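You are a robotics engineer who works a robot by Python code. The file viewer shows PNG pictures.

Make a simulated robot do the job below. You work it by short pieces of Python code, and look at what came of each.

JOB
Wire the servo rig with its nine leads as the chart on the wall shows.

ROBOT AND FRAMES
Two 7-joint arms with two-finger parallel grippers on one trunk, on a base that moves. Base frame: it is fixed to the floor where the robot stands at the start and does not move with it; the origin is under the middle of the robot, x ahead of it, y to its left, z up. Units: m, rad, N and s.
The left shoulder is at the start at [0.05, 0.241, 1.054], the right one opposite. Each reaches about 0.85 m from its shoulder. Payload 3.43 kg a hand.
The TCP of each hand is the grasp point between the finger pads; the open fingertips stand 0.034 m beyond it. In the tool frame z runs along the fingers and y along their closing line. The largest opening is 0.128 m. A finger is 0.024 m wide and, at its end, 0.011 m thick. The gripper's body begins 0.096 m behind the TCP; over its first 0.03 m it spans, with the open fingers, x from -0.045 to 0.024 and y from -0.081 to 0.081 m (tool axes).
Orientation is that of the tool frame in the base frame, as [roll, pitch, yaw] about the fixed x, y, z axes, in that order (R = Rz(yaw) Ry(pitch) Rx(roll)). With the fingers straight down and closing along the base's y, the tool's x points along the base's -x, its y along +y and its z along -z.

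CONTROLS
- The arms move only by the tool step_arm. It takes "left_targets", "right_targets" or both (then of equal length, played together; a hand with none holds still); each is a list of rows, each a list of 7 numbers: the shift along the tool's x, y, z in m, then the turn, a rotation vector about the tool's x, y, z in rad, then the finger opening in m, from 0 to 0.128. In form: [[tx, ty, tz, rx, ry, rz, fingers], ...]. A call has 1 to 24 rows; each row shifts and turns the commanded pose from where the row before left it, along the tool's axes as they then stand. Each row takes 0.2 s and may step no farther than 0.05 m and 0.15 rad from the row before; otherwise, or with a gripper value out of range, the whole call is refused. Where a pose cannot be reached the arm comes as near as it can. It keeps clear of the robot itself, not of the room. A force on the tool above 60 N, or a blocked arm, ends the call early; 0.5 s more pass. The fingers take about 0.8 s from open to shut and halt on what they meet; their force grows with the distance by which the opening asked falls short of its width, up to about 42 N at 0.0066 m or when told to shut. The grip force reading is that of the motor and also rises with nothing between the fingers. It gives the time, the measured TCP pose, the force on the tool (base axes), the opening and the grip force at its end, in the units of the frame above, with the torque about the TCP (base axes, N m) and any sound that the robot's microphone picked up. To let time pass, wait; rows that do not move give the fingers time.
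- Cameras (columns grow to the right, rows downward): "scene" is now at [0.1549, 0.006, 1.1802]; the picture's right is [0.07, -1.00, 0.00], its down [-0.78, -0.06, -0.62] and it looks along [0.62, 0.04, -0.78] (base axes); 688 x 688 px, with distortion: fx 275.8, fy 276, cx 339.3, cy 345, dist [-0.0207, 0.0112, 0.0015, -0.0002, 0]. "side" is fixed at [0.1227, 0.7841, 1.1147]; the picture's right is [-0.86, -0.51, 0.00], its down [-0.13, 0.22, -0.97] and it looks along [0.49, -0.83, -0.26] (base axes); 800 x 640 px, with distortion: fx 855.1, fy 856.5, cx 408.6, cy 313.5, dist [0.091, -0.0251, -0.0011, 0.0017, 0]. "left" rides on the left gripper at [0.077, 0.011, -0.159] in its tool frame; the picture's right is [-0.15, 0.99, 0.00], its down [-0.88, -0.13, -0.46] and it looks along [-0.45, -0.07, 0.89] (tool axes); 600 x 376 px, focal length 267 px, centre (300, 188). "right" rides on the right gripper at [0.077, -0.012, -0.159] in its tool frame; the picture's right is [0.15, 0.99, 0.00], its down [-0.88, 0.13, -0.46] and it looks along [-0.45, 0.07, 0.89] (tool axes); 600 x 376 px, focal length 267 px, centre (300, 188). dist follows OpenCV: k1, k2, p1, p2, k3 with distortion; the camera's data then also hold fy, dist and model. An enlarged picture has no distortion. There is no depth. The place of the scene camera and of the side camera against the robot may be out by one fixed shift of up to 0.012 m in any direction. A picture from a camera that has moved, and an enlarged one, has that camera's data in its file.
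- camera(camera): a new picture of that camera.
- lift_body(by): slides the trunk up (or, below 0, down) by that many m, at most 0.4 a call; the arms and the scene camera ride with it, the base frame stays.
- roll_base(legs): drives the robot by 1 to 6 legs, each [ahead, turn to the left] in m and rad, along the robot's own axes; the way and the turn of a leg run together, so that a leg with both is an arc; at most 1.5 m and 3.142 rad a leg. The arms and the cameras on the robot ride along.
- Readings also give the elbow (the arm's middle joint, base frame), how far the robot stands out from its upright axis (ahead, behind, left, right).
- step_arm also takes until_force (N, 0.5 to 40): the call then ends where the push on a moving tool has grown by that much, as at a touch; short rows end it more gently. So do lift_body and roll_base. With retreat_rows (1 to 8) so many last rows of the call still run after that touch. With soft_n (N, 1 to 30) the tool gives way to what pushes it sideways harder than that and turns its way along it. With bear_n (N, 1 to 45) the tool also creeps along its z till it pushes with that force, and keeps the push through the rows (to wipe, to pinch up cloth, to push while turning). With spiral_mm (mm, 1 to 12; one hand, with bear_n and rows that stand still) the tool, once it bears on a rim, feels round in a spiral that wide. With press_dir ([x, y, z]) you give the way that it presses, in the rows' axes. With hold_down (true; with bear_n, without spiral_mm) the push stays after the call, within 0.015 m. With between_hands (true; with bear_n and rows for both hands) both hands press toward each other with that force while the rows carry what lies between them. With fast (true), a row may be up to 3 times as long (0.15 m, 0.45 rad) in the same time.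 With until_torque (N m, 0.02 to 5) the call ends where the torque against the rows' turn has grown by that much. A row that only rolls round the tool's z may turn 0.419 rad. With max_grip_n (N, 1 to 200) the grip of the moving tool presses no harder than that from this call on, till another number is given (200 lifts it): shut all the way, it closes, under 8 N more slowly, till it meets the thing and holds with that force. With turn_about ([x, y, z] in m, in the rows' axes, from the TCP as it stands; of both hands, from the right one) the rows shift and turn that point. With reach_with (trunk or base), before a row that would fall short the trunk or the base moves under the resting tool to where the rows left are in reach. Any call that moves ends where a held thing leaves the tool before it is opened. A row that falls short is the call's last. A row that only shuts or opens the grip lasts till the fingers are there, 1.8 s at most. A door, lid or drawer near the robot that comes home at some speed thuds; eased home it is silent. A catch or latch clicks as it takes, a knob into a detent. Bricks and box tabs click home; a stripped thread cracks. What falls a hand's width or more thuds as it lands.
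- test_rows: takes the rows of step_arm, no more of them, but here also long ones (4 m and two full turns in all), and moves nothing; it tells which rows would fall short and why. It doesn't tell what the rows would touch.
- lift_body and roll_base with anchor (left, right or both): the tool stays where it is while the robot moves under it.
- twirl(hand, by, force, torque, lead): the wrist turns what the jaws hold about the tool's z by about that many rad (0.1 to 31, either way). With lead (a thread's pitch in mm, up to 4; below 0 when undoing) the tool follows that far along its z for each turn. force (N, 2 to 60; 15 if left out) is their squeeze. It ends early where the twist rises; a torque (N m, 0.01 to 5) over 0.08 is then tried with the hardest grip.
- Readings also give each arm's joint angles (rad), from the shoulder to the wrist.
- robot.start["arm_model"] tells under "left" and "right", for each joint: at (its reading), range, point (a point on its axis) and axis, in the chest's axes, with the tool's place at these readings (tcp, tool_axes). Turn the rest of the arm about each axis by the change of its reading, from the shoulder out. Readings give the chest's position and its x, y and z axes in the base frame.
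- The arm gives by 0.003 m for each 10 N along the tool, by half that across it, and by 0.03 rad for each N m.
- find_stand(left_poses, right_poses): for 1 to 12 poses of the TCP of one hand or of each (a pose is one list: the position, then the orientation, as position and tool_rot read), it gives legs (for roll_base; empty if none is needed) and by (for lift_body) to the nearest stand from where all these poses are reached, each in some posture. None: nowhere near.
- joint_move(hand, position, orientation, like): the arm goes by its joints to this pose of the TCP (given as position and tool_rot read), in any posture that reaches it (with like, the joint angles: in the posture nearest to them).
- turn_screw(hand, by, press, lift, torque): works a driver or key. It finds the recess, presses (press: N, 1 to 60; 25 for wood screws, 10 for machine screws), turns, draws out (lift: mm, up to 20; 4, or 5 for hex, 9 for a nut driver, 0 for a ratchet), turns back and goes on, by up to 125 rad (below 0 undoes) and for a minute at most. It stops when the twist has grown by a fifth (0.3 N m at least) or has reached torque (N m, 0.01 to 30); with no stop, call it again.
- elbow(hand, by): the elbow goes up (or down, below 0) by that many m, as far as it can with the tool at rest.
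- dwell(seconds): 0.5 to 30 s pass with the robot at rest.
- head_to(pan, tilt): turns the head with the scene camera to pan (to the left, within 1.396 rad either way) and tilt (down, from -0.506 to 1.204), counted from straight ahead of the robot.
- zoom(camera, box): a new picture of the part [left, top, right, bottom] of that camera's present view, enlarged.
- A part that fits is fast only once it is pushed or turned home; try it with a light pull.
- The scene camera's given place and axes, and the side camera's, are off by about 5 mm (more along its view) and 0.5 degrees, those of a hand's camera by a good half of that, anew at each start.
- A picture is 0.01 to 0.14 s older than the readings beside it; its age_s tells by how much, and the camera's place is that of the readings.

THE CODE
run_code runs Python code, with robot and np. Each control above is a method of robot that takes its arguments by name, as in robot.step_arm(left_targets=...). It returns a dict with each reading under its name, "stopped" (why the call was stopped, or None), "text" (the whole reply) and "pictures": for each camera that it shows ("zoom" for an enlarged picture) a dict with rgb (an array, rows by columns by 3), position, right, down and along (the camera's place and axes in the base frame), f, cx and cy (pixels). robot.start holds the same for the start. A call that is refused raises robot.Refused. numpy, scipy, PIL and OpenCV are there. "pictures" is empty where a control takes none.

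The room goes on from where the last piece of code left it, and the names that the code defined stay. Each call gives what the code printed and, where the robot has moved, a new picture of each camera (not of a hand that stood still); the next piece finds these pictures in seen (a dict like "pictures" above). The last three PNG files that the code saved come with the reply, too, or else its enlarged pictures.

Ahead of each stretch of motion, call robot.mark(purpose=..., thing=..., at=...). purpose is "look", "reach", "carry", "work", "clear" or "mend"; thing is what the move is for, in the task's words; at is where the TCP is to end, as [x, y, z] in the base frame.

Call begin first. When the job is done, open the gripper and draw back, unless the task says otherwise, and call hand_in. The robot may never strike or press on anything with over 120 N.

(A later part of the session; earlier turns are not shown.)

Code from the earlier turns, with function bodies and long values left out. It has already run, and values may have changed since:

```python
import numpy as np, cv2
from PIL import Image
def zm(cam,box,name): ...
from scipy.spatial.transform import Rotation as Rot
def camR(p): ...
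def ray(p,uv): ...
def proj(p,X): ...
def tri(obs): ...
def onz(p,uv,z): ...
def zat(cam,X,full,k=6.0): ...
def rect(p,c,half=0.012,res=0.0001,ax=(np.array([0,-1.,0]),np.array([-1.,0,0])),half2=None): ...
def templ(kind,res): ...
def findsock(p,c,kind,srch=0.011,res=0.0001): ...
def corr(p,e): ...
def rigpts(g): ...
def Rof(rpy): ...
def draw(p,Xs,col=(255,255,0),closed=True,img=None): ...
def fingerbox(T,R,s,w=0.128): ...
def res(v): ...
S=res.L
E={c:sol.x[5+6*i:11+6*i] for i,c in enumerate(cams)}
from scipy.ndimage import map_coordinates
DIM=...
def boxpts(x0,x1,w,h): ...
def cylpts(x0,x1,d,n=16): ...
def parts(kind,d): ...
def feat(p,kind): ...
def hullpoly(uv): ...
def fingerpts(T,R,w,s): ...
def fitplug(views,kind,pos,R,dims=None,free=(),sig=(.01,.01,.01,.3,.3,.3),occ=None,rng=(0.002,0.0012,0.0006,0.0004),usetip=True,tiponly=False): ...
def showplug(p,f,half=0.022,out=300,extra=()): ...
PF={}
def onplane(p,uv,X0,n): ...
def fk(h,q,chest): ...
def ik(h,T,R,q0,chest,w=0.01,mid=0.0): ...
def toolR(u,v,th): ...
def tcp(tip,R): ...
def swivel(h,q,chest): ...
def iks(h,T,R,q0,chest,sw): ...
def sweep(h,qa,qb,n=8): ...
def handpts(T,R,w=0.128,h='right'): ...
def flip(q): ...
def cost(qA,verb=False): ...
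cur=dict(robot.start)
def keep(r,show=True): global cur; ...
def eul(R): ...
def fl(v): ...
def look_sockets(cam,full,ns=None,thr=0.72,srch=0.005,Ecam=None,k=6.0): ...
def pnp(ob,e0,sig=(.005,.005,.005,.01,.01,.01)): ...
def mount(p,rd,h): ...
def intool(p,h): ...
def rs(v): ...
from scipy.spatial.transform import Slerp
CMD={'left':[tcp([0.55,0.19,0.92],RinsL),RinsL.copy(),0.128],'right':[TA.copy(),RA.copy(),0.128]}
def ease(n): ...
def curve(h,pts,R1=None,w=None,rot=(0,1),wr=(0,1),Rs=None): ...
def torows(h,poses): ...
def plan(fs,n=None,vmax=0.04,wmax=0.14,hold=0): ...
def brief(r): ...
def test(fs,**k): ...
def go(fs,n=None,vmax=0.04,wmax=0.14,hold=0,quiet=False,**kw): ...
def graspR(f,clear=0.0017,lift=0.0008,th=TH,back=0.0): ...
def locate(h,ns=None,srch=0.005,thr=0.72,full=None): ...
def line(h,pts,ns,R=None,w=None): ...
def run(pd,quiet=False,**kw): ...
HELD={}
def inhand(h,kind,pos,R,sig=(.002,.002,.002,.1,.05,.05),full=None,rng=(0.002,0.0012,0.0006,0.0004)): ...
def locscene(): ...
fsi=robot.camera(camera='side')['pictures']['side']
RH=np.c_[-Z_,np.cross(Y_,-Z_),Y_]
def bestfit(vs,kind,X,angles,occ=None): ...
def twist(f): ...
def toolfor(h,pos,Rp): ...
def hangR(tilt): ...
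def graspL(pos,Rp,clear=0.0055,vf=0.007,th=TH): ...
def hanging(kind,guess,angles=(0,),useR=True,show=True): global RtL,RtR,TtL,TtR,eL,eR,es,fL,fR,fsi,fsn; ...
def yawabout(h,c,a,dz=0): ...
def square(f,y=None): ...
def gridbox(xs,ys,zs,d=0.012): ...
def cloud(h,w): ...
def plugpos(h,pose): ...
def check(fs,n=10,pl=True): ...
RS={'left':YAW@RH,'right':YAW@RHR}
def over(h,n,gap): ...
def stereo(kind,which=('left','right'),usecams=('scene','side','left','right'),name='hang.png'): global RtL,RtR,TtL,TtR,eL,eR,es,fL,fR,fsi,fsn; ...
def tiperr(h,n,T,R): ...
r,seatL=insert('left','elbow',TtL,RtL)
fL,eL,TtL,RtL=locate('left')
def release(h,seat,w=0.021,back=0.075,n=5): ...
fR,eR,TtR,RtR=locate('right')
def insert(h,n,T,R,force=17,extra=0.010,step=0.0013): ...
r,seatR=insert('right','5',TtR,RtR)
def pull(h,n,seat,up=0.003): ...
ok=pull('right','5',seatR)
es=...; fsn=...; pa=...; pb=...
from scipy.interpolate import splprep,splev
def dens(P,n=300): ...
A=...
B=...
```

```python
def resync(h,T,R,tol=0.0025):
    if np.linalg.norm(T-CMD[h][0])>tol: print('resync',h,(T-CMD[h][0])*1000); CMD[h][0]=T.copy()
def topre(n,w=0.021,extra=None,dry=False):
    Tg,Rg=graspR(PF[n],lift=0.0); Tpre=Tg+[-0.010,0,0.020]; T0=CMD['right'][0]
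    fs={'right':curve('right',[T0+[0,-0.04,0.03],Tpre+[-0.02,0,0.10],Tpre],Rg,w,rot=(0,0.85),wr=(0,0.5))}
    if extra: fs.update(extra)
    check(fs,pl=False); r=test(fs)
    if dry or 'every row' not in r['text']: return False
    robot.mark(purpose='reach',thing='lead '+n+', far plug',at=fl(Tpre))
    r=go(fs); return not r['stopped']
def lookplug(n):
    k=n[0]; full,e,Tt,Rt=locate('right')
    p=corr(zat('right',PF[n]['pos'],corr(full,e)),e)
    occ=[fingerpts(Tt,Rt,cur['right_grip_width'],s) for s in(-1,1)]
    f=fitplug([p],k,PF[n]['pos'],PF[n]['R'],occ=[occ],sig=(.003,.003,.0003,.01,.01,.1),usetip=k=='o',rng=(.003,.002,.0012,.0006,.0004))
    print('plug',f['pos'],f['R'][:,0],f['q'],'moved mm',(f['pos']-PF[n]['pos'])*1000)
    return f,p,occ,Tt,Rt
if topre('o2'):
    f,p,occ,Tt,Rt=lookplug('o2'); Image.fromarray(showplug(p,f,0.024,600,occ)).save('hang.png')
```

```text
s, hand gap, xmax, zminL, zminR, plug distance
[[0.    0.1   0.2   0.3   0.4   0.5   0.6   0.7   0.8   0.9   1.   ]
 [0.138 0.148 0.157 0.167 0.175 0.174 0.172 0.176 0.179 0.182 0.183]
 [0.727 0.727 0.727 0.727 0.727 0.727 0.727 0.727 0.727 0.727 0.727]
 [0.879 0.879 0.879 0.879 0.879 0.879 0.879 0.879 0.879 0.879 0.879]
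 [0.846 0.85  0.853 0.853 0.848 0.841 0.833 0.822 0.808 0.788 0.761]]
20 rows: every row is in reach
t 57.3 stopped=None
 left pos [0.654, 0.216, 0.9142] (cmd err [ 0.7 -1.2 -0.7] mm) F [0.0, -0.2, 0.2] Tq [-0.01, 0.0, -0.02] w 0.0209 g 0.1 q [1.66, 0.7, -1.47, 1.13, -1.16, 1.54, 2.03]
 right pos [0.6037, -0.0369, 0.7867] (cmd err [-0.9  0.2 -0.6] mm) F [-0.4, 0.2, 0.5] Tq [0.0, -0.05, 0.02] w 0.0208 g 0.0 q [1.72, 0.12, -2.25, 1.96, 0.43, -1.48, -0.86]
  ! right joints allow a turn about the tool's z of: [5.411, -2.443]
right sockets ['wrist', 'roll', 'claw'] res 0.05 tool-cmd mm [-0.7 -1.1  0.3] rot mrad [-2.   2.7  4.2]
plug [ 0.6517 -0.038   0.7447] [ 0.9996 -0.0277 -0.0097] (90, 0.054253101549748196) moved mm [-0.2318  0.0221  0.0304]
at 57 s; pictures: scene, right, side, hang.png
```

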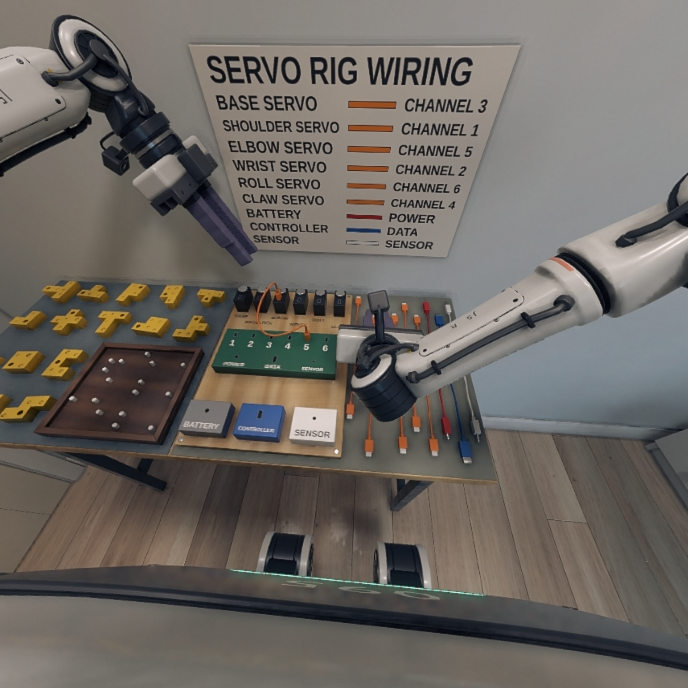

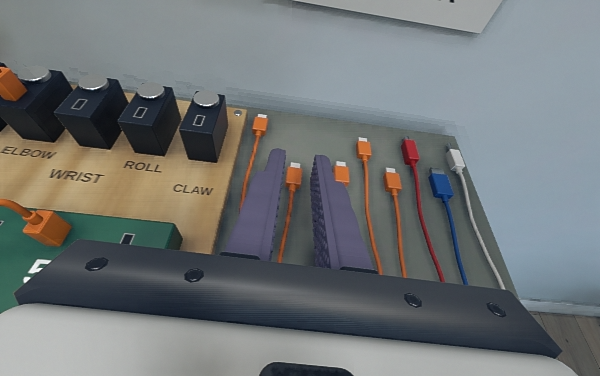

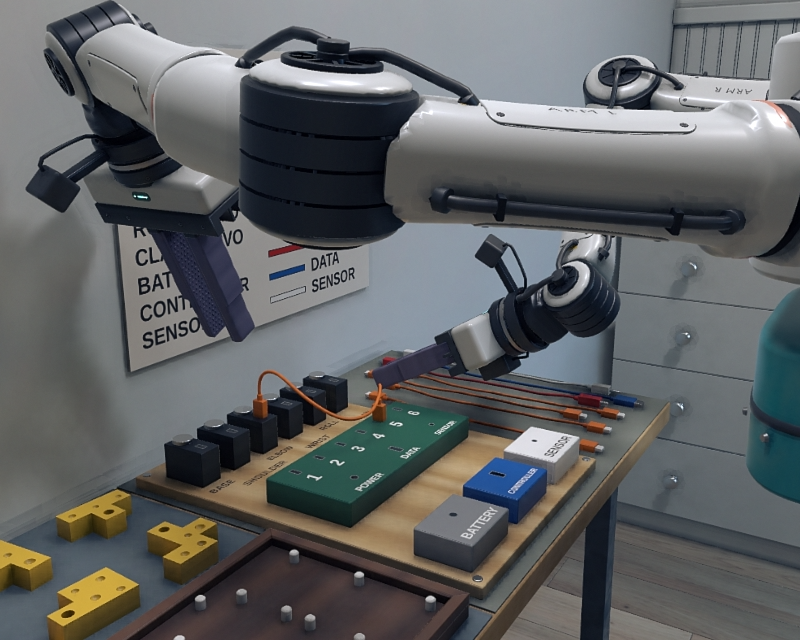

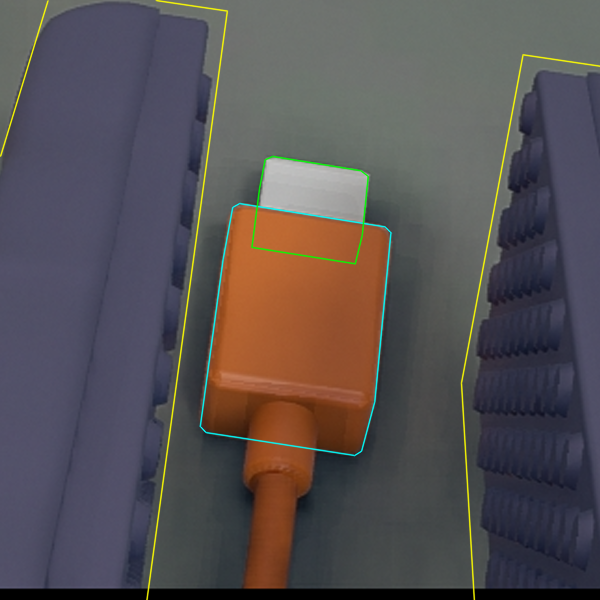

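```python
def grab(n,f,Tt,Rt,clear=0.0017):
    k=n[0]; off=Tt-CMD['right'][0]; off[2]*=0.7
    Tg,Rg=graspR(f,clear=clear,lift=-0.0003); Tc=Tg-off; w=CMD['right'][2]
    robot.mark(purpose='reach',thing='lead '+n+', far plug',at=fl(Tg))
    r=run({'right':line('right',[Tc+[0,0,.008],Tc+[0,0,.002],Tc],[3,2,2],R=Rg)},until_force=4,quiet=True)
    if r['stopped']:
        brief(r); full,e,Tt,Rt=locate('right'); print('stopped at',(Tt-Tg)*1000)
        if Tt[2]-Tg[2]>0.0015: return None
        CMD['right'][0]=Tt-off; Tc=Tt-off+[0,0,.0005]
    r=run({'right':[(Tc,Rg,0.0),(Tc,Rg,0.0)]})
    full,e,Tt,Rt=locate('right')
    pos=Rt.T@(f['pos']-Tt); Rp=Rt.T@f['R']
    g,p,occ=inhand('right',k,pos,Rp,sig=(.002,.002,.0004,.02,.02,.02),full=full); HELD['right']=square(g)
    print('held',g['pos'],g['R'][:,0],g['q'])
    Image.fromarray(showplug(p,HELD['right'],0.024,500,occ)).save('hang.png')
    return g
def smooth(s,a,b): t=np.clip((s-a)/(b-a),0,1); return 0.5*t+0.5*t*t*(3-2*t)
def liftplan(P=(0.55,-0.065,1.005),tilt=0.25,yaw=0.0,ry=(0.38,1.0),rp=(0.08,0.8),Lw=0.036):
    T0,R0,_=CMD['right']; f=HELD['right']; Rp0=R0@f['R']; p0=T0+R0@f['pos']; P=np.array(P)
    y0=np.arctan2(Rp0[1,0],Rp0[0,0]); D=(Rot.from_euler('z',-y0).as_matrix()@Rp0)
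    B=np.array([p0,p0+[-0.005,0,0.11],[P[0]-0.01,p0[1],P[2]-0.01],P])
    def fn(s):
        Q=B.copy()
        while len(Q)>1: Q=Q[:-1]*(1-s)+Q[1:]*s
        Rp=Rot.from_euler('z',y0+(-np.pi/2+yaw-y0)*smooth(s,*ry)).as_matrix()@Rot.from_euler('y',(np.pi/2-tilt)*smooth(s,*rp)).as_matrix()@D
        R=Rp@f['R'].T; return Q[0]-R@f['pos'],R,0.0
    hang=P+[0,0.042,-0.201]; TgL,RgL=graspL(hang,RH); TW=TgL+[0,0.075,0.04]; L0=CMD['left'][0]
    cl=curve('left',[L0+[-0.03,0,0.03],TW+[0,0.06,0.04],TW],RgL,Lw)
    return {'right':fn,'left':lambda s:cl(smooth(s,0.3,1))},hang
g=grab('o2',f,Tt,Rt)
fs,hang=liftplan(); check(fs,pl=False); test(fs)
```

```text
t 60.2 stopped=None
 left pos [0.6539, 0.216, 0.9141] (cmd err [ 0.6 -1.2 -0.8] mm) F [0.0, 1.5, -0.7] Tq [0.02, 0.02, -0.01] w 0.0209 g 0.1 q [1.65, 0.7, -1.46, 1.13, -1.17, 1.54, 2.03]
 right pos [0.6152, -0.036, 0.7683] (cmd err [ 0.1 -0.1  1.5] mm) F [-0.3, -0.6, 0.8] Tq [0.0, 0.02, 0.01] w 0.0117 g 42.1 q [1.64, 0.14, -2.24, 1.89, 0.37, -1.46, -0.9]
  ! left_mean force: [-0.04, 0.22, 0.3] | right_mean force: [-0.05, 0.08, 0.22] | right joints allow a turn about the tool's z of: [5.411, -2.443]
right sockets ['wrist', 'roll', 'claw'] res 0.04 tool-cmd mm [ 0.2 -1.3  1.1] rot mrad [-0.7  1.   5.2]
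held [-0.0031  0.0001  0.0434] [0.4591 0.0088 0.8883] (29, 0.024738533967407935)
s, hand gap, xmax, zminL, zminR, plug distance
[[0.    0.1   0.2   0.3   0.4   0.5   0.6   0.7   0.8   0.9   1.   ]
 [0.182 0.175 0.175 0.187 0.187 0.166 0.152 0.163 0.155 0.136 0.131]
 [0.727 0.727 0.727 0.727 0.717 0.7   0.676 0.676 0.654 0.636 0.624]
 [0.879 0.879 0.879 0.879 0.887 0.893 0.893 0.886 0.875 0.861 0.849]
 [0.74  0.774 0.811 0.848 0.884 0.918 0.949 0.973 0.99  1.004 1.011]]
28 rows: every row is in reach
at 60 s; pictures: scene, right, side, hang.png
```

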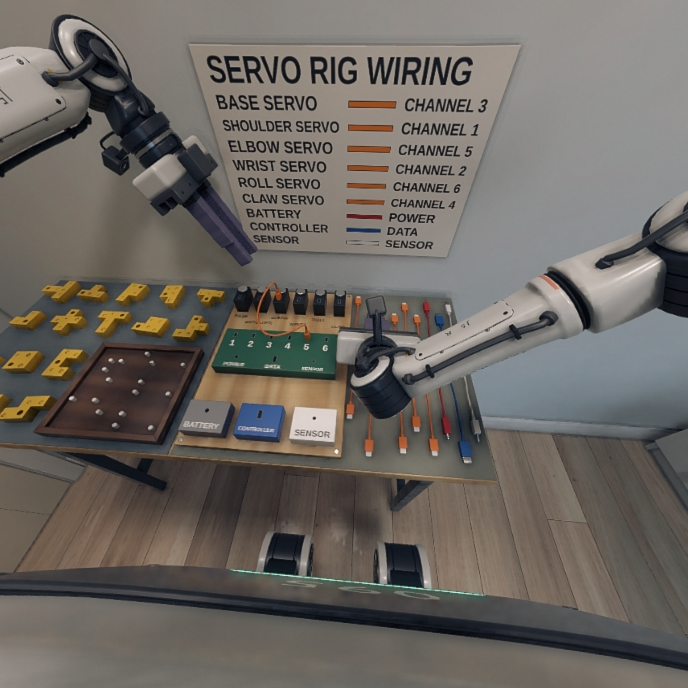

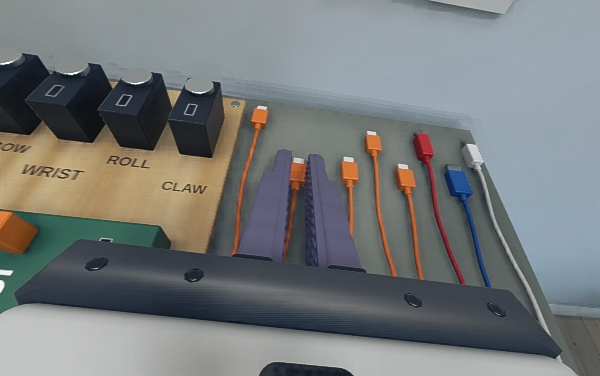

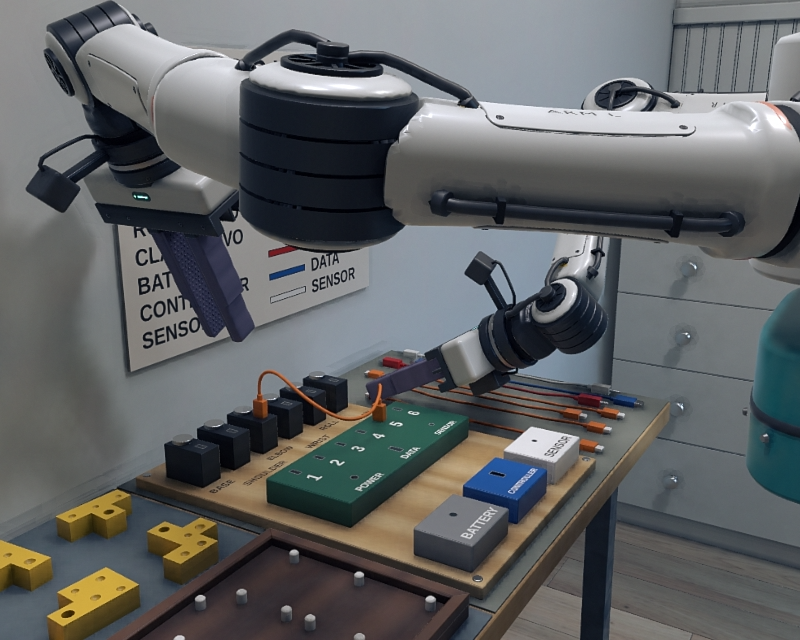

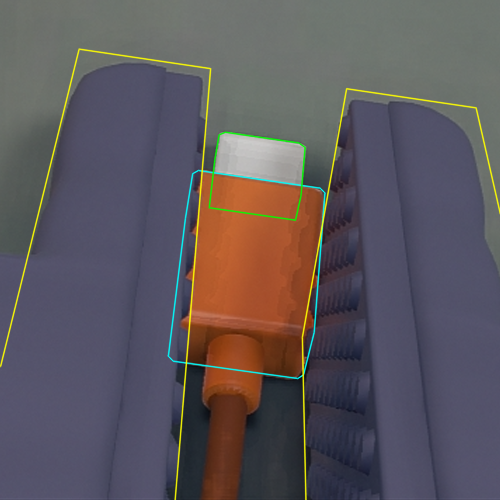

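```python
def even(fs,v=0.03,w=0.13):
    ss=np.linspace(0,1,121); c=np.zeros(120)
    for h,f in fs.items():
        P=[f(s) for s in ss]
        d=np.array([np.hypot(np.linalg.norm(b[0]-a[0])/v,np.linalg.norm(Rot.from_matrix(a[1].T@b[1]).as_rotvec())/w) for a,b in zip(P,P[1:])]); c=np.maximum(c,d)
    c=np.r_[0,np.cumsum(c+1e-6)]; c/=c[-1]
    return {h:(lambda s,f=f:f(float(np.interp(s,c,ss)))) for h,f in fs.items()}
def findhang(kind,guess,angles=(-0.9,-0.3,0.3,0.9,1.5)):
    """locate the hanging plug: colour blob in the side and left views, then model fit in all four"""
    global fsn,es,fsi,fL,eL,TtL,RtL,fR,eR,TtR,RtR
    fsn,es=locscene(); fsi=robot.camera(camera='side')['pictures']['side']
    fL,eL,TtL,RtL=locate('left'); fR,eR,TtR,RtR=locate('right')
    cs=[('scene',fsn,es),('side',fsi,E['side']),('left',fL,eL),('right',fR,eR)]
    Ln=DIM[kind][0]; c0=np.array(guess)+[0,0,Ln/2]
    vs=[corr(zat(c,c0,corr(fu,e),k),e) for (c,fu,e),k in zip(cs,(6,5,3,3))]
    G=gridbox((-.05,.05),(-.05,.05),(-.035,.035),0.0015)+c0; sc=np.zeros(len(G))
    for p in vs:
        m=colmask(p['rgb'],kind).astype(np.float32); s=p['f']/np.dot(c0-p['position'],p['along']); k=int(0.008*s)|1
        m=cv2.blur(m,(k,k)); uv=proj(p,G); sc+=map_coordinates(m,[uv[:,1],uv[:,0]],order=1)
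    X=G[sc>sc.max()-0.08].mean(0); print('blob',X,sc.max())
    vs=[corr(zat(c,X,corr(fu,e)),e) for c,fu,e in cs]
    b=bestfit(vs,kind,X-[0,0,Ln/2],angles)
    if b['R'][1,2]<0: b['R']=b['R']@np.diag([1,-1,-1.])
    print('hanging',b['pos'],b['R'][:,0],'twist %.1f'%twist(b),b['q'])
    Image.fromarray(np.hstack([showplug(p,b) for p in vs])).save('hang.png')
    return b
def colmask(im,kind):
    im=im.astype(np.float32); r,g,b=im[...,0],im[...,1],im[...,2]; s=r+g+b+30
    if kind=='o': return ((r-b)/s>0.27)&((r-g)/s>0.17)
    if kind=='r': return ((r-g)/s>0.25)&((g-b)/s<0.04)
    if kind=='b': return ((b-r)/s>0.25)
    return (im.min(2)>120)&((im.max(2)-im.min(2))<30)
fe=even(fs); ps,rows=plan(fe,n=24); print(max(np.linalg.norm(r[3:6]) for r in rows['right']),max(np.linalg.norm(r[:3]) for r in rows['right']+rows['left']))
r=test(fe,n=24)
if 'every row' in r['text']:
    robot.mark(purpose='carry',thing='second orange lead',at=fl(fs['right'](1)[0]))
    r=go(fe,n=24)
    b=findhang('o',hang)
```

```text
0.12296514677991574 0.02413085502890622
24 rows: every row is in reach
t 65.8 stopped=None
 left pos [0.5502, 0.0648, 0.8833] (cmd err [ 0.2  0.4 -1.9] mm) F [0.4, -0.4, 0.3] Tq [0.02, -0.02, 0.01] w 0.0355 g 0.0 q [1.6, 0.68, -1.49, 1.72, -1.28, 1.25, 2.58]
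 right pos [0.5503, -0.0787, 1.0473] (cmd err [ 0.2 -0.4  0.9] mm) F [0.8, -1.2, -0.5] Tq [-0.03, 0.0, 0.02] w 0.0117 g 42.2 q [2.12, 0.48, -1.67, 1.43, 2.16, -1.6, -0.58]
  ! left joints allow a turn about the tool's z of: [5.585, -1.047] | right joints allow a turn about the tool's z of: [4.014, -2.443]
left sockets ['roll', 'claw', '4', '6', 'sensor', 'ctl', 'sen'] res 0.05 tool-cmd mm [-0.3 -0.9 -1. ] rot mrad [ 5.   0.  -0.4]
right sockets ['base', 'shoulder', 'wrist', 'roll', 'claw', '6', 'ctl', 'sen'] res 0.04 tool-cmd mm [-0.9 -0.2  0.9] rot mrad [-0.6 -3.8  1.8]
blob [ 0.5408 -0.0173  0.8146] 3.942211329936981
hanging [ 0.5409 -0.0171  0.8076] [-0.0212 -0.0135 -0.9997] twist 100.5 (326, 0.0657105193458336)
at 66 s; pictures: scene, right, left, side, hang.png
```

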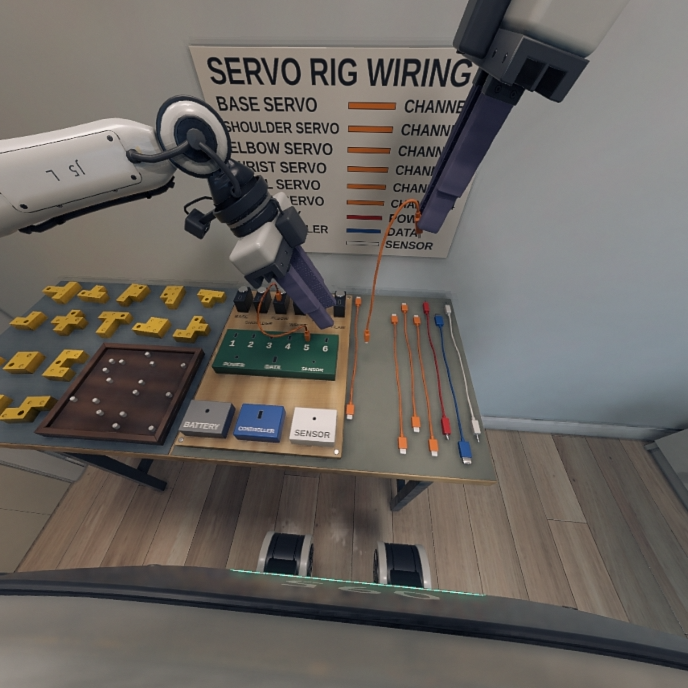

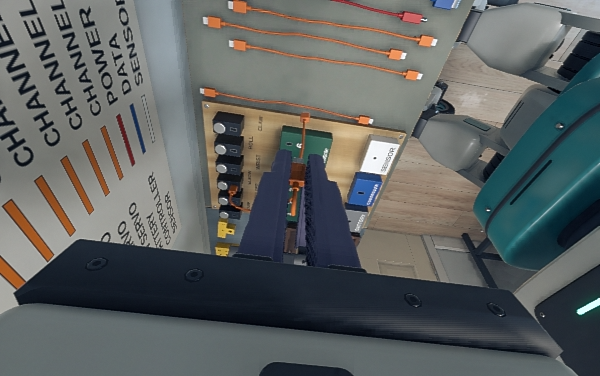

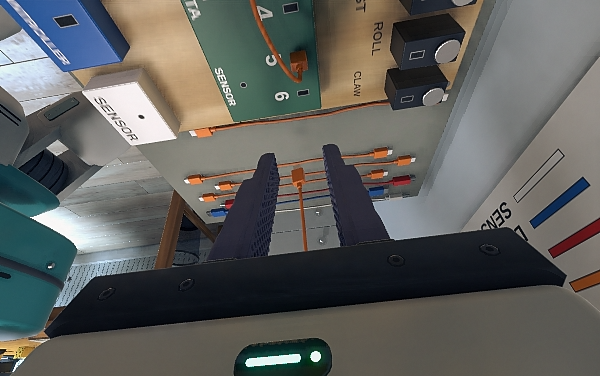

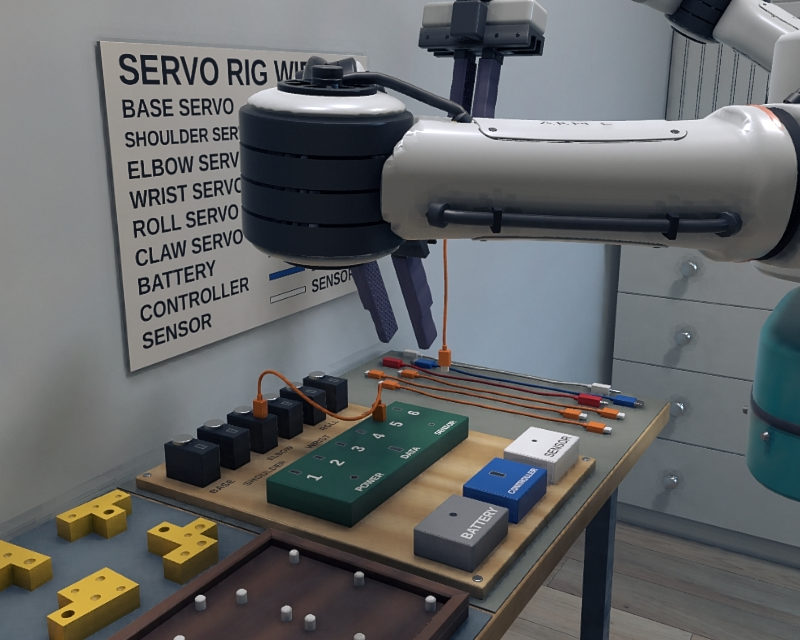

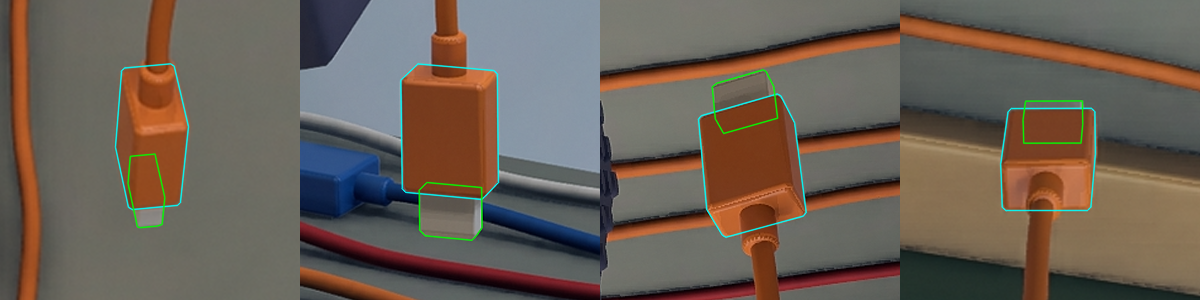

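```python
def take(b,clear=0.005,vf=0.007,w=None,turnR=0.0):
    global fsi,fL,eL,TtL,RtL,fR,eR,TtR,RtR
    k=b['kind']; off=TtL-CMD['left'][0]; w=w or DIM[k][1]+0.013
    a=np.radians(twist(b)-90)+turnR; Rp=Rot.from_euler('z',a).as_matrix()@RH
    TgL,RgL=graspL(b['pos'],Rp,clear=clear,vf=vf)
    fs={'left':curve('left',[TgL-off+Rp[:,2]*0.035+[0,0,0.015],TgL-off],RgL,w,rot=(0,0.6))}
    if turnR:
        fy=yawabout('right',b['pos'],turnR); fs['right']=lambda s:fy(smooth(s,0,0.6))
    r=robot.test_rows(**{h+'_targets':v for h,v in plan(fs,n=7+int(abs(turnR)*10))[1].items()})
    if 'every row' not in r['text']: print(r['text']); return None
    robot.mark(purpose='reach',thing='hanging plug of the lead',at=fl(TgL))
    r=go(fs,n=7+int(abs(turnR)*10),quiet=True)
    for it in range(2):
        fsi=robot.camera(camera='side')['pictures']['side']; fL,eL,TtL,RtL=locate('left'); fR,eR,TtR,RtR=locate('right')
        vs=[corr(zat(c,b['pos'],corr(fu,e)),e) for c,fu,e in [('side',fsi,E['side']),('left',fL,eL),('right',fR,eR)]]
        occ=[fingerpts(TtL,RtL,w,s) for s in(-1,1)]
        g=fitplug(vs,k,b['pos'],Rp,rng=(.004,.003,.002,.0012,.0006,.0004),sig=(.005,.005,.005,.3,.05,.05),occ=[occ]*3,usetip=k=='o')
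        pos=RtL.T@(g['pos']-TtL); want=RgL.T@(b['pos']-TgL); d=pos-want
        print('in tool',pos,'off mm',d*1000,'twist %.1f'%twist(g),g['q'])
        row=[showplug(p,g,extra=occ) for p in vs]; Image.fromarray(np.hstack(row)).save('hang.png')
        if g['q'][0]<40 or g['q'][1]>0.13 or abs(twist(g)-90-np.degrees(a))>12: print('unsure'); return None
        if np.hypot(d[0],d[2])<0.0018 and abs(d[1])<0.003: break
        if it==1: return None
        run({'left':line('left',[CMD['left'][0]+RtL@d],[2])},quiet=True); b=g
    return closeL(g,row)
def closeL(g,row=()):
    T,R,_=CMD['left']; k=g['kind']
    r=run({'left':[(T,R,0.0),(T,R,0.0)]})
    f0=square(dict(g,pos=RtL.T@(g['pos']-TtL),R=RtL.T@g['R']),-0.0002)
    f,p,occ=inhand('left',k,f0['pos'],f0['R'],sig=(.002,.0003,.0006,.005,.05,.005)); HELD['left']=square(f)
    print('held',f['pos'],f['R'][:,0],f['q'])
    Image.fromarray(np.hstack(list(row)+[showplug(p,HELD['left'],extra=occ)])).save('hang.png')
    return f
f=take(b)
```

```text
left sockets ['claw', '6', 'sen'] res 0.08 tool-cmd mm [-0.6  0.1 -0.7] rot mrad [-0.5  2.  -5.7]
right sockets ['base', 'shoulder', 'wrist', 'roll', 'claw', 'ctl', 'sen'] res 0.02 tool-cmd mm [-1.  -0.   0.9] rot mrad [-0.9 -3.9  2.5]
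in tool [0.0075 0.0003 0.0426] off mm [-0.6344  0.3336  0.8568] twist 100.7 (251, 0.058426359223216276)
t 68.4 stopped=None
 left pos [0.5385, -0.0035, 0.8472] (cmd err [-0.5  0.6 -2. ] mm) F [0.2, -0.3, 0.3] Tq [-0.02, 0.02, 0.01] w 0.0118 g 42.1 q [1.58, 0.54, -1.57, 1.79, -1.48, 1.09, 2.98]
 right pos [0.5503, -0.0787, 1.0473] (cmd err [ 0.2 -0.4  0.9] mm) F [0.1, -0.1, 0.1] Tq [-0.04, -0.01, 0.0] w 0.0117 g 42.2 q [2.12, 0.48, -1.67, 1.43, 2.16, -1.6, -0.58]
  ! left_mean force: [-0.13, 0.18, -0.25] | right_mean force: [0.06, -0.14, -0.02] | left joints allow a turn about the tool's z of: [5.934, 0.0]
held [ 0.0074 -0.0005  0.0423] [ 0.4582 -0.0007  0.8888] (24, 0.05745306519771919)
at 68 s; pictures: scene, left, side, hang.png
```

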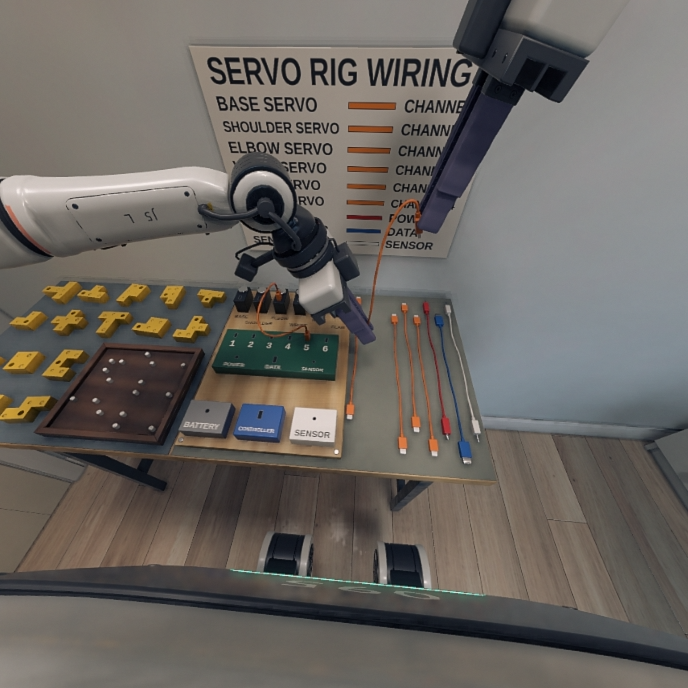

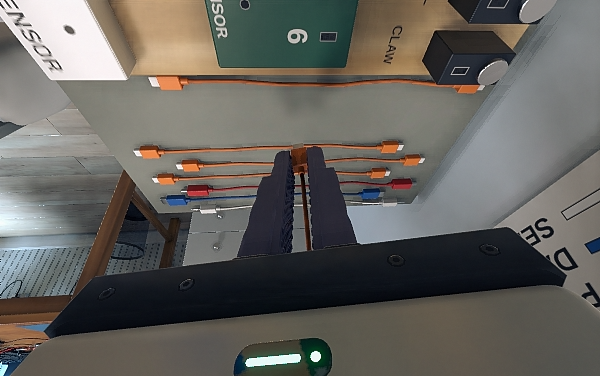

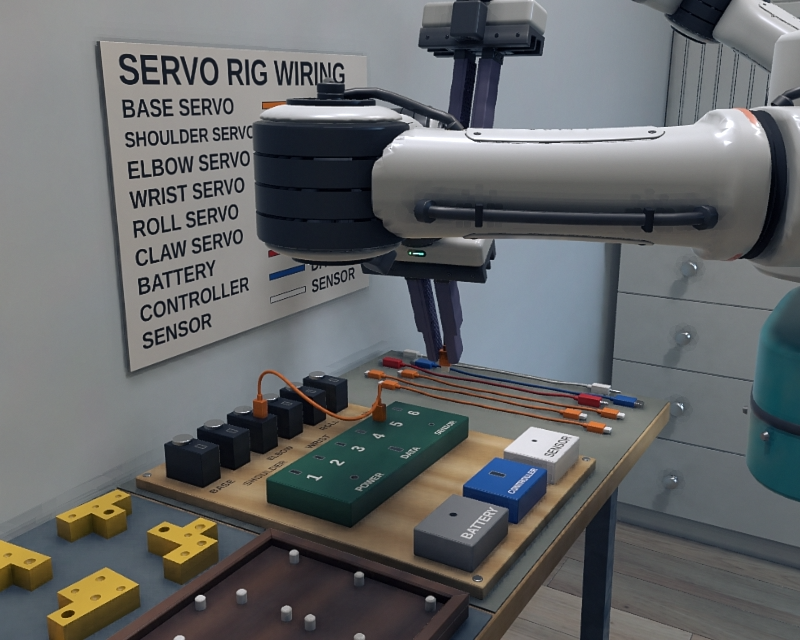

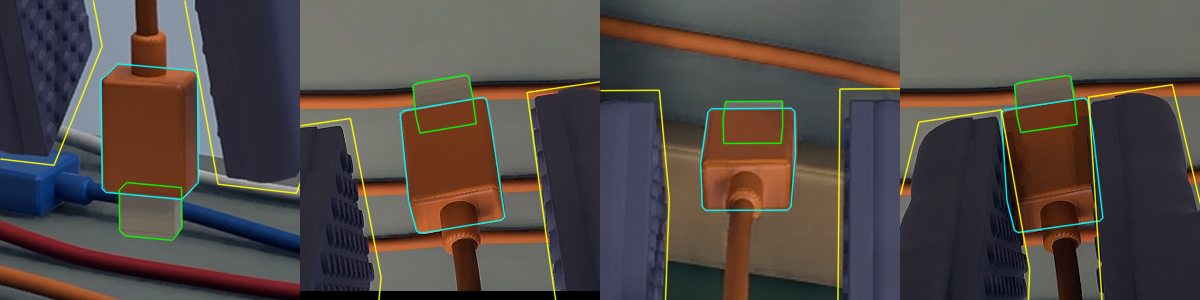

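```python
def carryplan(nl,nr,gl=0.006,gr=0.007,hi=0.16,dl=(0,0,0),dr=(0,0,0),trail=(-0.05,-0.08,0.0)):
    TL_,RL_=over('left',nl,gl); TR_,RR_=over('right',nr,gr); TL_=TL_+dl; TR_=TR_+dr
    L0=CMD['left'][0]; R0=CMD['right'][0]; tr=np.array(trail)
    cl=curve('left',[L0+[0.0,0.01,0.09],(L0+TL_)/2+[0.02,0,hi*0.8],TL_+[0,0,hi*0.8],TL_+[0,0,hi*0.55],TL_],RL_,rot=(0,0.7))
    cr=curve('right',[R0+[0.0,0.0,0.01],(R0+TR_)/2+tr*0.6+[0,0,0.08],TR_+tr+[0,0,hi],TR_+tr*0.2+[0,0,hi*0.6],TR_],RR_,rot=(0,0.8))
    return {'left':cl,'right':cr}
def showpath(fs,n=10):
    print(np.array([np.r_[plugpos('left',fs['left'](s)),plugpos('right',fs['right'](s))] for s in np.linspace(0,1,n+1)]).round(3).T)
fs=carryplan('shoulder','1'); check(fs); showpath(fs); fe=even(fs); test(fe,vmax=0.035)
```

```text
s, hand gap, xmax, zminL, zminR, plug distance
[[0.    0.1   0.2   0.3   0.4   0.5   0.6   0.7   0.8   0.9   1.   ]
 [0.079 0.064 0.064 0.07  0.063 0.065 0.068 0.069 0.066 0.049 0.037]
 [0.624 0.622 0.632 0.653 0.674 0.693 0.708 0.719 0.725 0.727 0.727]
 [0.814 0.853 0.882 0.902 0.913 0.916 0.911 0.897 0.875 0.845 0.805]
 [1.011 1.011 1.005 0.993 0.978 0.959 0.936 0.908 0.876 0.837 0.792]
 [0.203 0.166 0.136 0.116 0.11  0.111 0.114 0.113 0.108 0.102 0.098]]
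[[ 0.541  0.547  0.563  0.582  0.602  0.62   0.635  0.644  0.65   0.652  0.653]
 [-0.017 -0.004  0.023  0.057  0.095  0.131  0.162  0.185  0.199  0.206  0.207]
 [ 0.808  0.848  0.877  0.897  0.908  0.911  0.905  0.892  0.87   0.839  0.8  ]
 [ 0.55   0.548  0.543  0.536  0.531  0.529  0.53   0.535  0.542  0.551  0.558]
 [-0.065 -0.055 -0.031  0.004  0.044  0.087  0.128  0.165  0.196  0.218  0.231]
 [ 1.005  1.006  1.     0.989  0.974  0.956  0.933  0.906  0.874  0.836  0.791]]
15 rows: every row is in reach
at 68 s; pictures: scene, side
```

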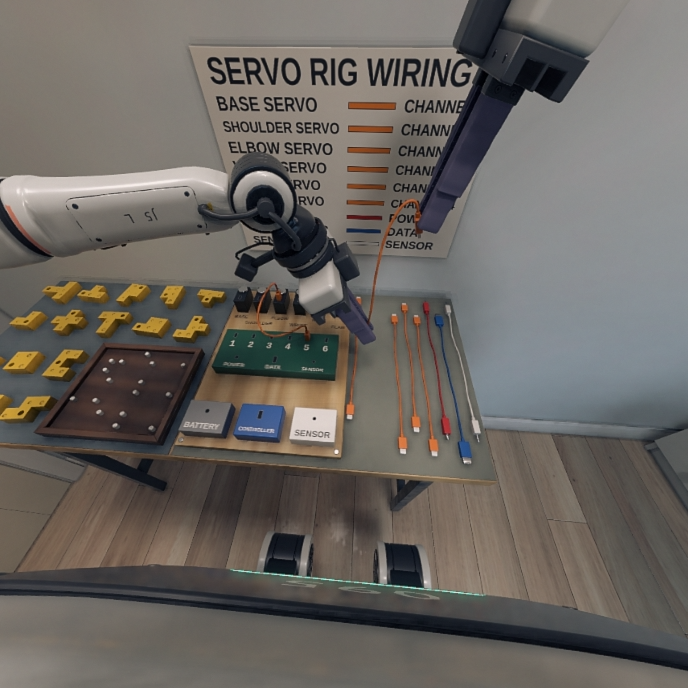

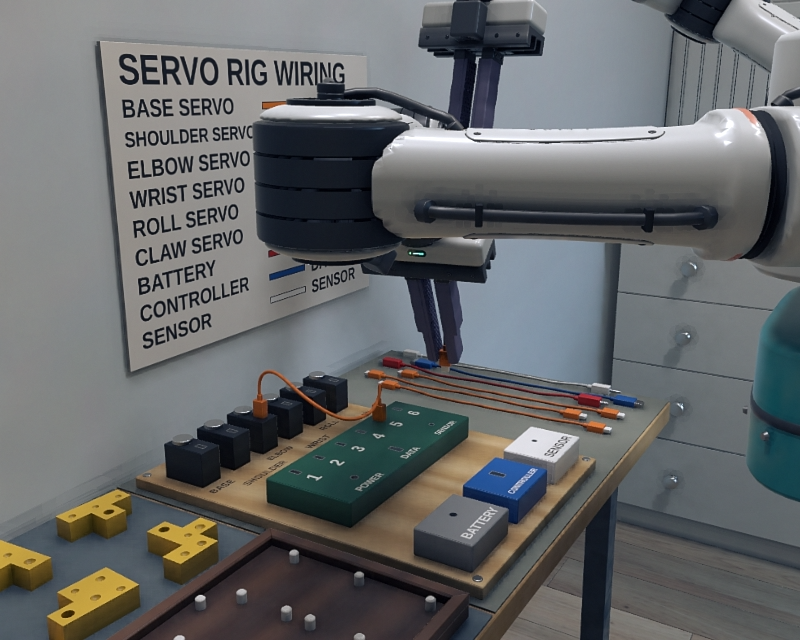

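```python
def carryplan(nl,nr,gl=0.006,gr=0.007,hi=0.13,dl=(0,0,0),dr=(0,0,0),D=0.178,yl=0.0,yr=0.0):
    PL=S[nl]+[0,0,HELD['left']['d'][3]+gl]+dl; PR=S[nr]+[0,0,HELD['right']['d'][3]+gr]+dr
    pl0=plugpos('left',CMD['left']); pr0=plugpos('right',CMD['right'])
    RL1=Rot.from_euler('z',yl).as_matrix()@RS['left']@HELD['left']['R'].T; RR1=Rot.from_euler('z',yr).as_matrix()@RS['right']@HELD['right']['R'].T
    B=np.array([pl0,pl0+[0.005,0.01,0.08],(pl0+PL)/2+[0.03,0,hi*0.8],PL+[0,0,hi*0.9],PL+[0,0,hi*0.6],PL])
    def sph(d):
        a=np.arctan2(d[1],d[0]); a=(a+1.5*np.pi)%(2*np.pi)-1.5*np.pi
        return np.linalg.norm(d),a,np.arcsin(d[2]/np.linalg.norm(d))
    d0,a0,e0=sph(pr0-pl0); d1,a1,e1=sph(PR-PL)
    SL=Slerp([0,1],Rot.from_matrix([CMD['left'][1],RL1])); SR=Slerp([0,1],Rot.from_matrix([CMD['right'][1],RR1]))
    def pL(s):
        Q=B.copy()
        while len(Q)>1: Q=Q[:-1]*(1-s)+Q[1:]*s
        return Q[0]
    def fl_(s): R=SL(smooth(s,0,.7)).as_matrix(); return pL(s)-R@HELD['left']['pos'],R,0.0
    def fr_(s):
        d=d0+(D-d0)*smooth(s,0,.4)+(d1-D)*smooth(s,.6,.97); a=a0+(a1-a0)*smooth(s,0,.8); e=e0+(0.15-e0)*smooth(s,0,.65)+(e1-0.15)*smooth(s,.75,1)
        p=pL(s)+d*np.array([np.cos(e)*np.cos(a),np.cos(e)*np.sin(a),np.sin(e)]); R=SR(smooth(s,0,.6)).as_matrix()
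        return p-R@HELD['right']['pos'],R,0.0
    return {'left':fl_,'right':fr_}
fs=carryplan('shoulder','1'); check(fs); showpath(fs); fe=even(fs); r=test(fe,vmax=0.035)
if 'every row' in r['text']:
    robot.mark(purpose='carry',thing='orange lead: shoulder servo to channel 1',at=fl(fs['left'](1)[0]))
    r=go(fe,vmax=0.03)
    o=stereo('o')
    print(tiperr('left','shoulder',TtL,RtL)*1000,tiperr('right','1',TtR,RtR)*1000)
```

```text
s, hand gap, xmax, zminL, zminR, plug distance
[[0.    0.1   0.2   0.3   0.4   0.5   0.6   0.7   0.8   0.9   1.   ]
 [0.079 0.094 0.11  0.123 0.131 0.128 0.112 0.069 0.041 0.035 0.037]
 [0.624 0.625 0.636 0.658 0.679 0.697 0.711 0.721 0.725 0.727 0.727]
 [0.814 0.848 0.873 0.89  0.899 0.902 0.898 0.886 0.867 0.84  0.805]
 [1.011 1.032 1.033 1.019 0.993 0.962 0.93  0.906 0.879 0.836 0.792]
 [0.203 0.198 0.19  0.183 0.178 0.178 0.178 0.16  0.134 0.109 0.098]]
[[ 0.541  0.55   0.567  0.588  0.607  0.625  0.638  0.646  0.651  0.653  0.653]
 [-0.017 -0.004  0.023  0.057  0.095  0.131  0.162  0.185  0.199  0.206  0.207]
 [ 0.808  0.843  0.868  0.884  0.894  0.897  0.893  0.881  0.862  0.835  0.8  ]
 [ 0.55   0.551  0.545  0.525  0.498  0.474  0.465  0.488  0.522  0.547  0.558]
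 [-0.065 -0.075 -0.075 -0.054 -0.007  0.06   0.135  0.198  0.233  0.233  0.231]
 [ 1.005  1.027  1.029  1.015  0.99   0.96   0.929  0.905  0.877  0.835  0.791]]
19 rows: every row is in reach
t 73.1 stopped=None
 left pos [0.6539, 0.219, 0.8402] (cmd err [ 0.6 -0.4 -0.9] mm) F [0.3, 0.6, -0.2] Tq [0.01, 0.02, 0.01] w 0.0118 g 41.6 q [1.5, 0.73, -1.46, 1.16, -1.21, 1.42, 1.98]
 right pos [0.5578, 0.2076, 0.8289] (cmd err [-0.7 -0.7  0.7] mm) F [-0.3, 0.0, -0.4] Tq [-0.01, 0.02, 0.0] w 0.0117 g 42.2 q [1.67, -0.17, -1.79, 1.05, 1.98, -0.98, -0.45]
  ! left joints allow a turn about the tool's z of: [4.887, -1.047] | right joints allow a turn about the tool's z of: [3.316, -2.443]
left sockets ['base', 'shoulder', '1', '3', '4', '6', 'ctl', 'sen'] res 0.09 tool-cmd mm [-0.5 -1.1 -0.3] rot mrad [ 2.6  1.6 -1.4]
right sockets ['shoulder', '1', '2', '3', '4', 'power', 'data', 'batt', 'ctl'] res 0.08 tool-cmd mm [-1.4 -0.2  0.9] rot mrad [-2.2 -3.2 -0.4]
[-0.6285 -1.021   5.6707] [-1.2379 -0.26    7.8395]
at 73 s; pictures: scene, right, left, side, hang.png
```

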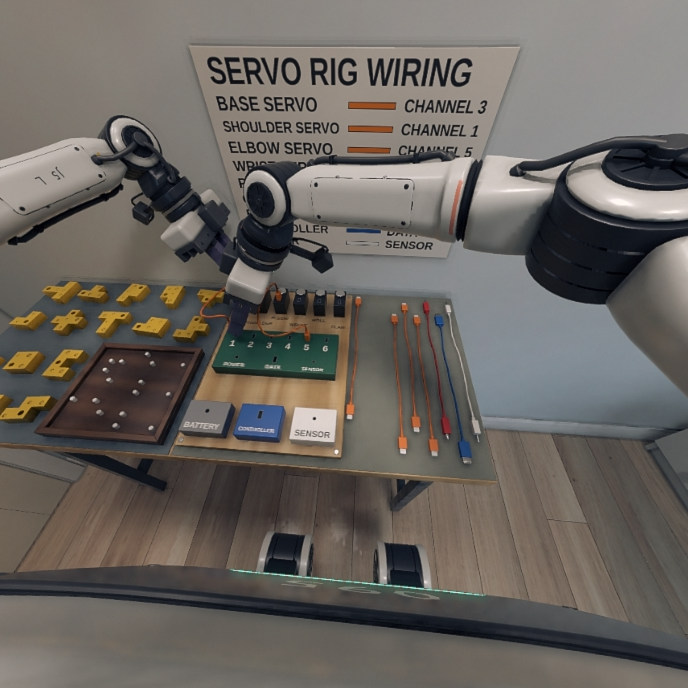

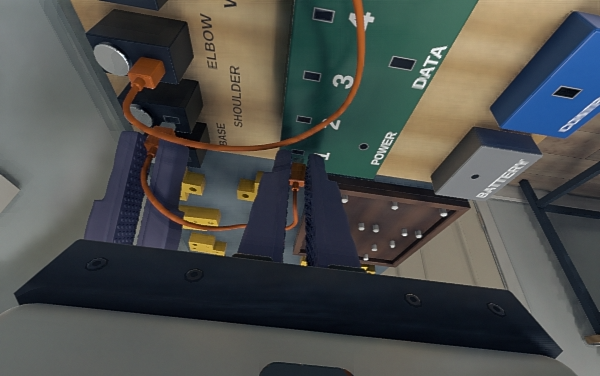

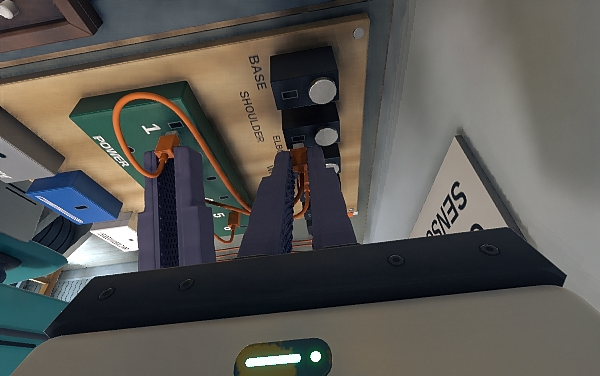

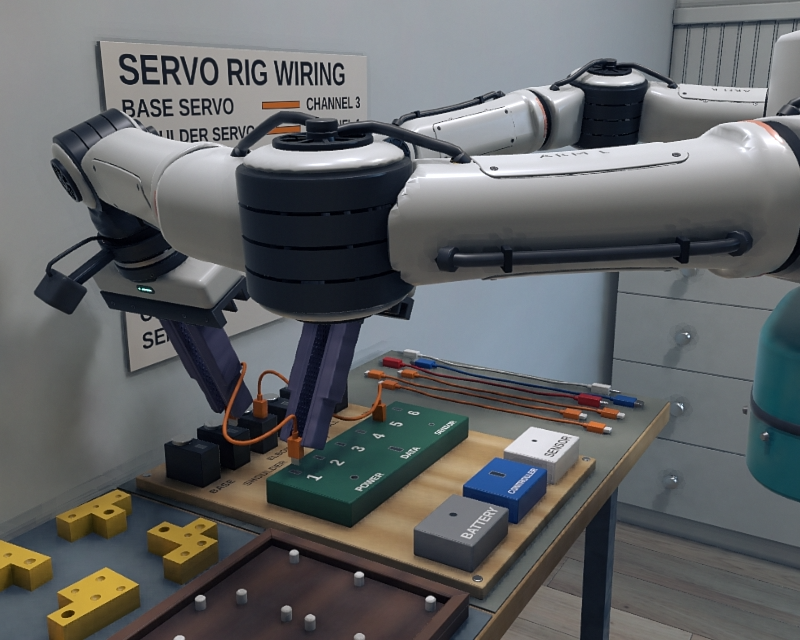

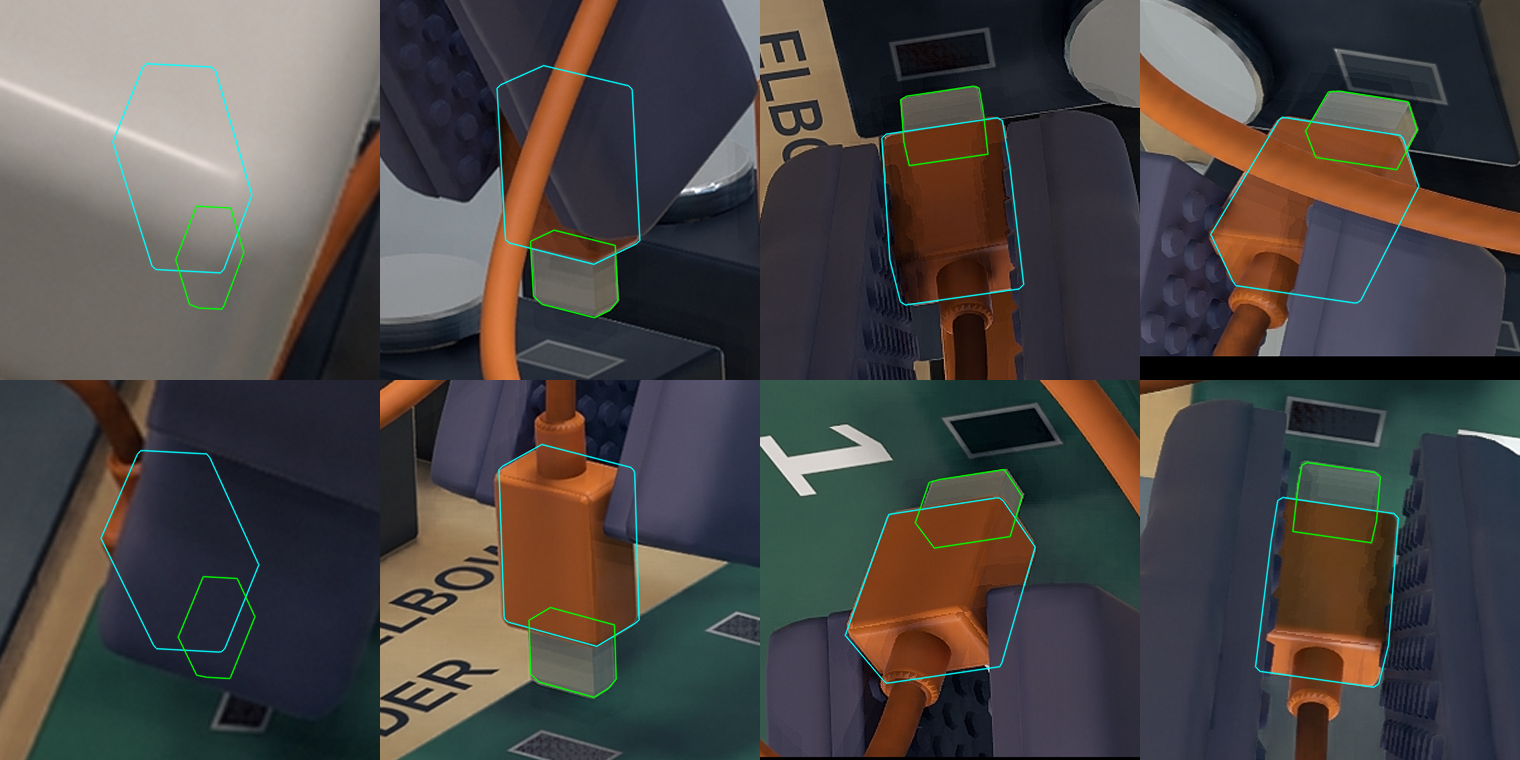

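```python
def seatplug(h,n,force=18,extra=0.011,back=0.085,rel=True,w=None):
    _,_,T,R=locate(h); e=tiperr(h,n,T,R); print('before',e*1000)
    if np.hypot(e[0],e[1])>0.004: print('too far off'); return False
    r,seat=insert(h,n,T,R,force=force,extra=extra); snap='heard' in r['text']
    _,_,T,R=locate(h); e=tiperr(h,n,T,R); print('pressed',e*1000,'snap',snap); SEAT[h]=seat
    if r['stopped']:
        CMD[h][0]=seat+[0,0,e[2]+HELD[h]['d'][3]]
        return False
    if not snap or e[2]>-HELD[h]['d'][3]+0.0007: return False
    if not pull(h,n,seat,0.002): return False
    if rel: run({h:release(h,seat,w=w or HELD[h]['d'][1]+0.008,back=back)},quiet=True)
    return True
SEAT={}
okL=seatplug('left','shoulder')
if okL: okR=seatplug('right','1',back=0.10)
def overview(c=(0.585,0.15,0.80),k=4.2):
    global fsn,es
    fsn,es=locscene(); fsi=robot.camera(camera='side')['pictures']['side']
    pa=corr(zat('scene',c,corr(fsn,es),k),es); pb=corr(zat('side',c,corr(fsi,E['side']),k*0.62),E['side'])
    Image.fromarray(np.hstack([pa['rgb'][:640],pb['rgb']])).save('hang.png'); return pa,pb
pa,pb=overview()
```

```text
left sockets ['base', 'shoulder', '1', '3', '4', '6', 'ctl', 'sen'] res 0.09 tool-cmd mm [-0.5 -1.1 -0.3] rot mrad [ 2.6  1.6 -1.4]
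before [-0.6291 -1.0222  5.6695]
t 77.7 stopped=stopped in row 19 (left hand): the force on the tool changed by as much as was asked; the commanded pose now lies on the row's line, as far along as the tool got
 left pos [0.6546, 0.2217, 0.8272] (cmd err [0.7 1.3 9.9] mm) F [-2.2, -1.8, 2.5] Tq [-0.12, 0.08, -0.04] w 0.0116 g 42.0 q [1.48, 0.73, -1.46, 1.15, -1.21, 1.4, 1.95]
 right pos [0.5576, 0.2075, 0.8292] (cmd err [-0.9 -0.8  1. ] mm) F [-0.4, -0.2, 0.5] Tq [0.01, 0.01, -0.02] w 0.0117 g 42.0 q [1.67, -0.17, -1.79, 1.05, 1.98, -0.98, -0.45]
  ! left joints allow a turn about the tool's z of: [4.887, -1.047] | heard: snap | stopped in row 19 (left hand): the force on the tool changed by as much as was asked; the commanded pose now lies on the row's line, as far along as the tool got
left sockets ['base', '1', '3', '4', 'power', 'ctl'] res 0.04 tool-cmd mm [-0.5 -0.7 10.5] rot mrad [-4.9 -1.7 -3.9]
pressed [ 0.1142  0.1136 -7.2778] snap True
at 78 s; pictures: scene, left, side, hang.png
```

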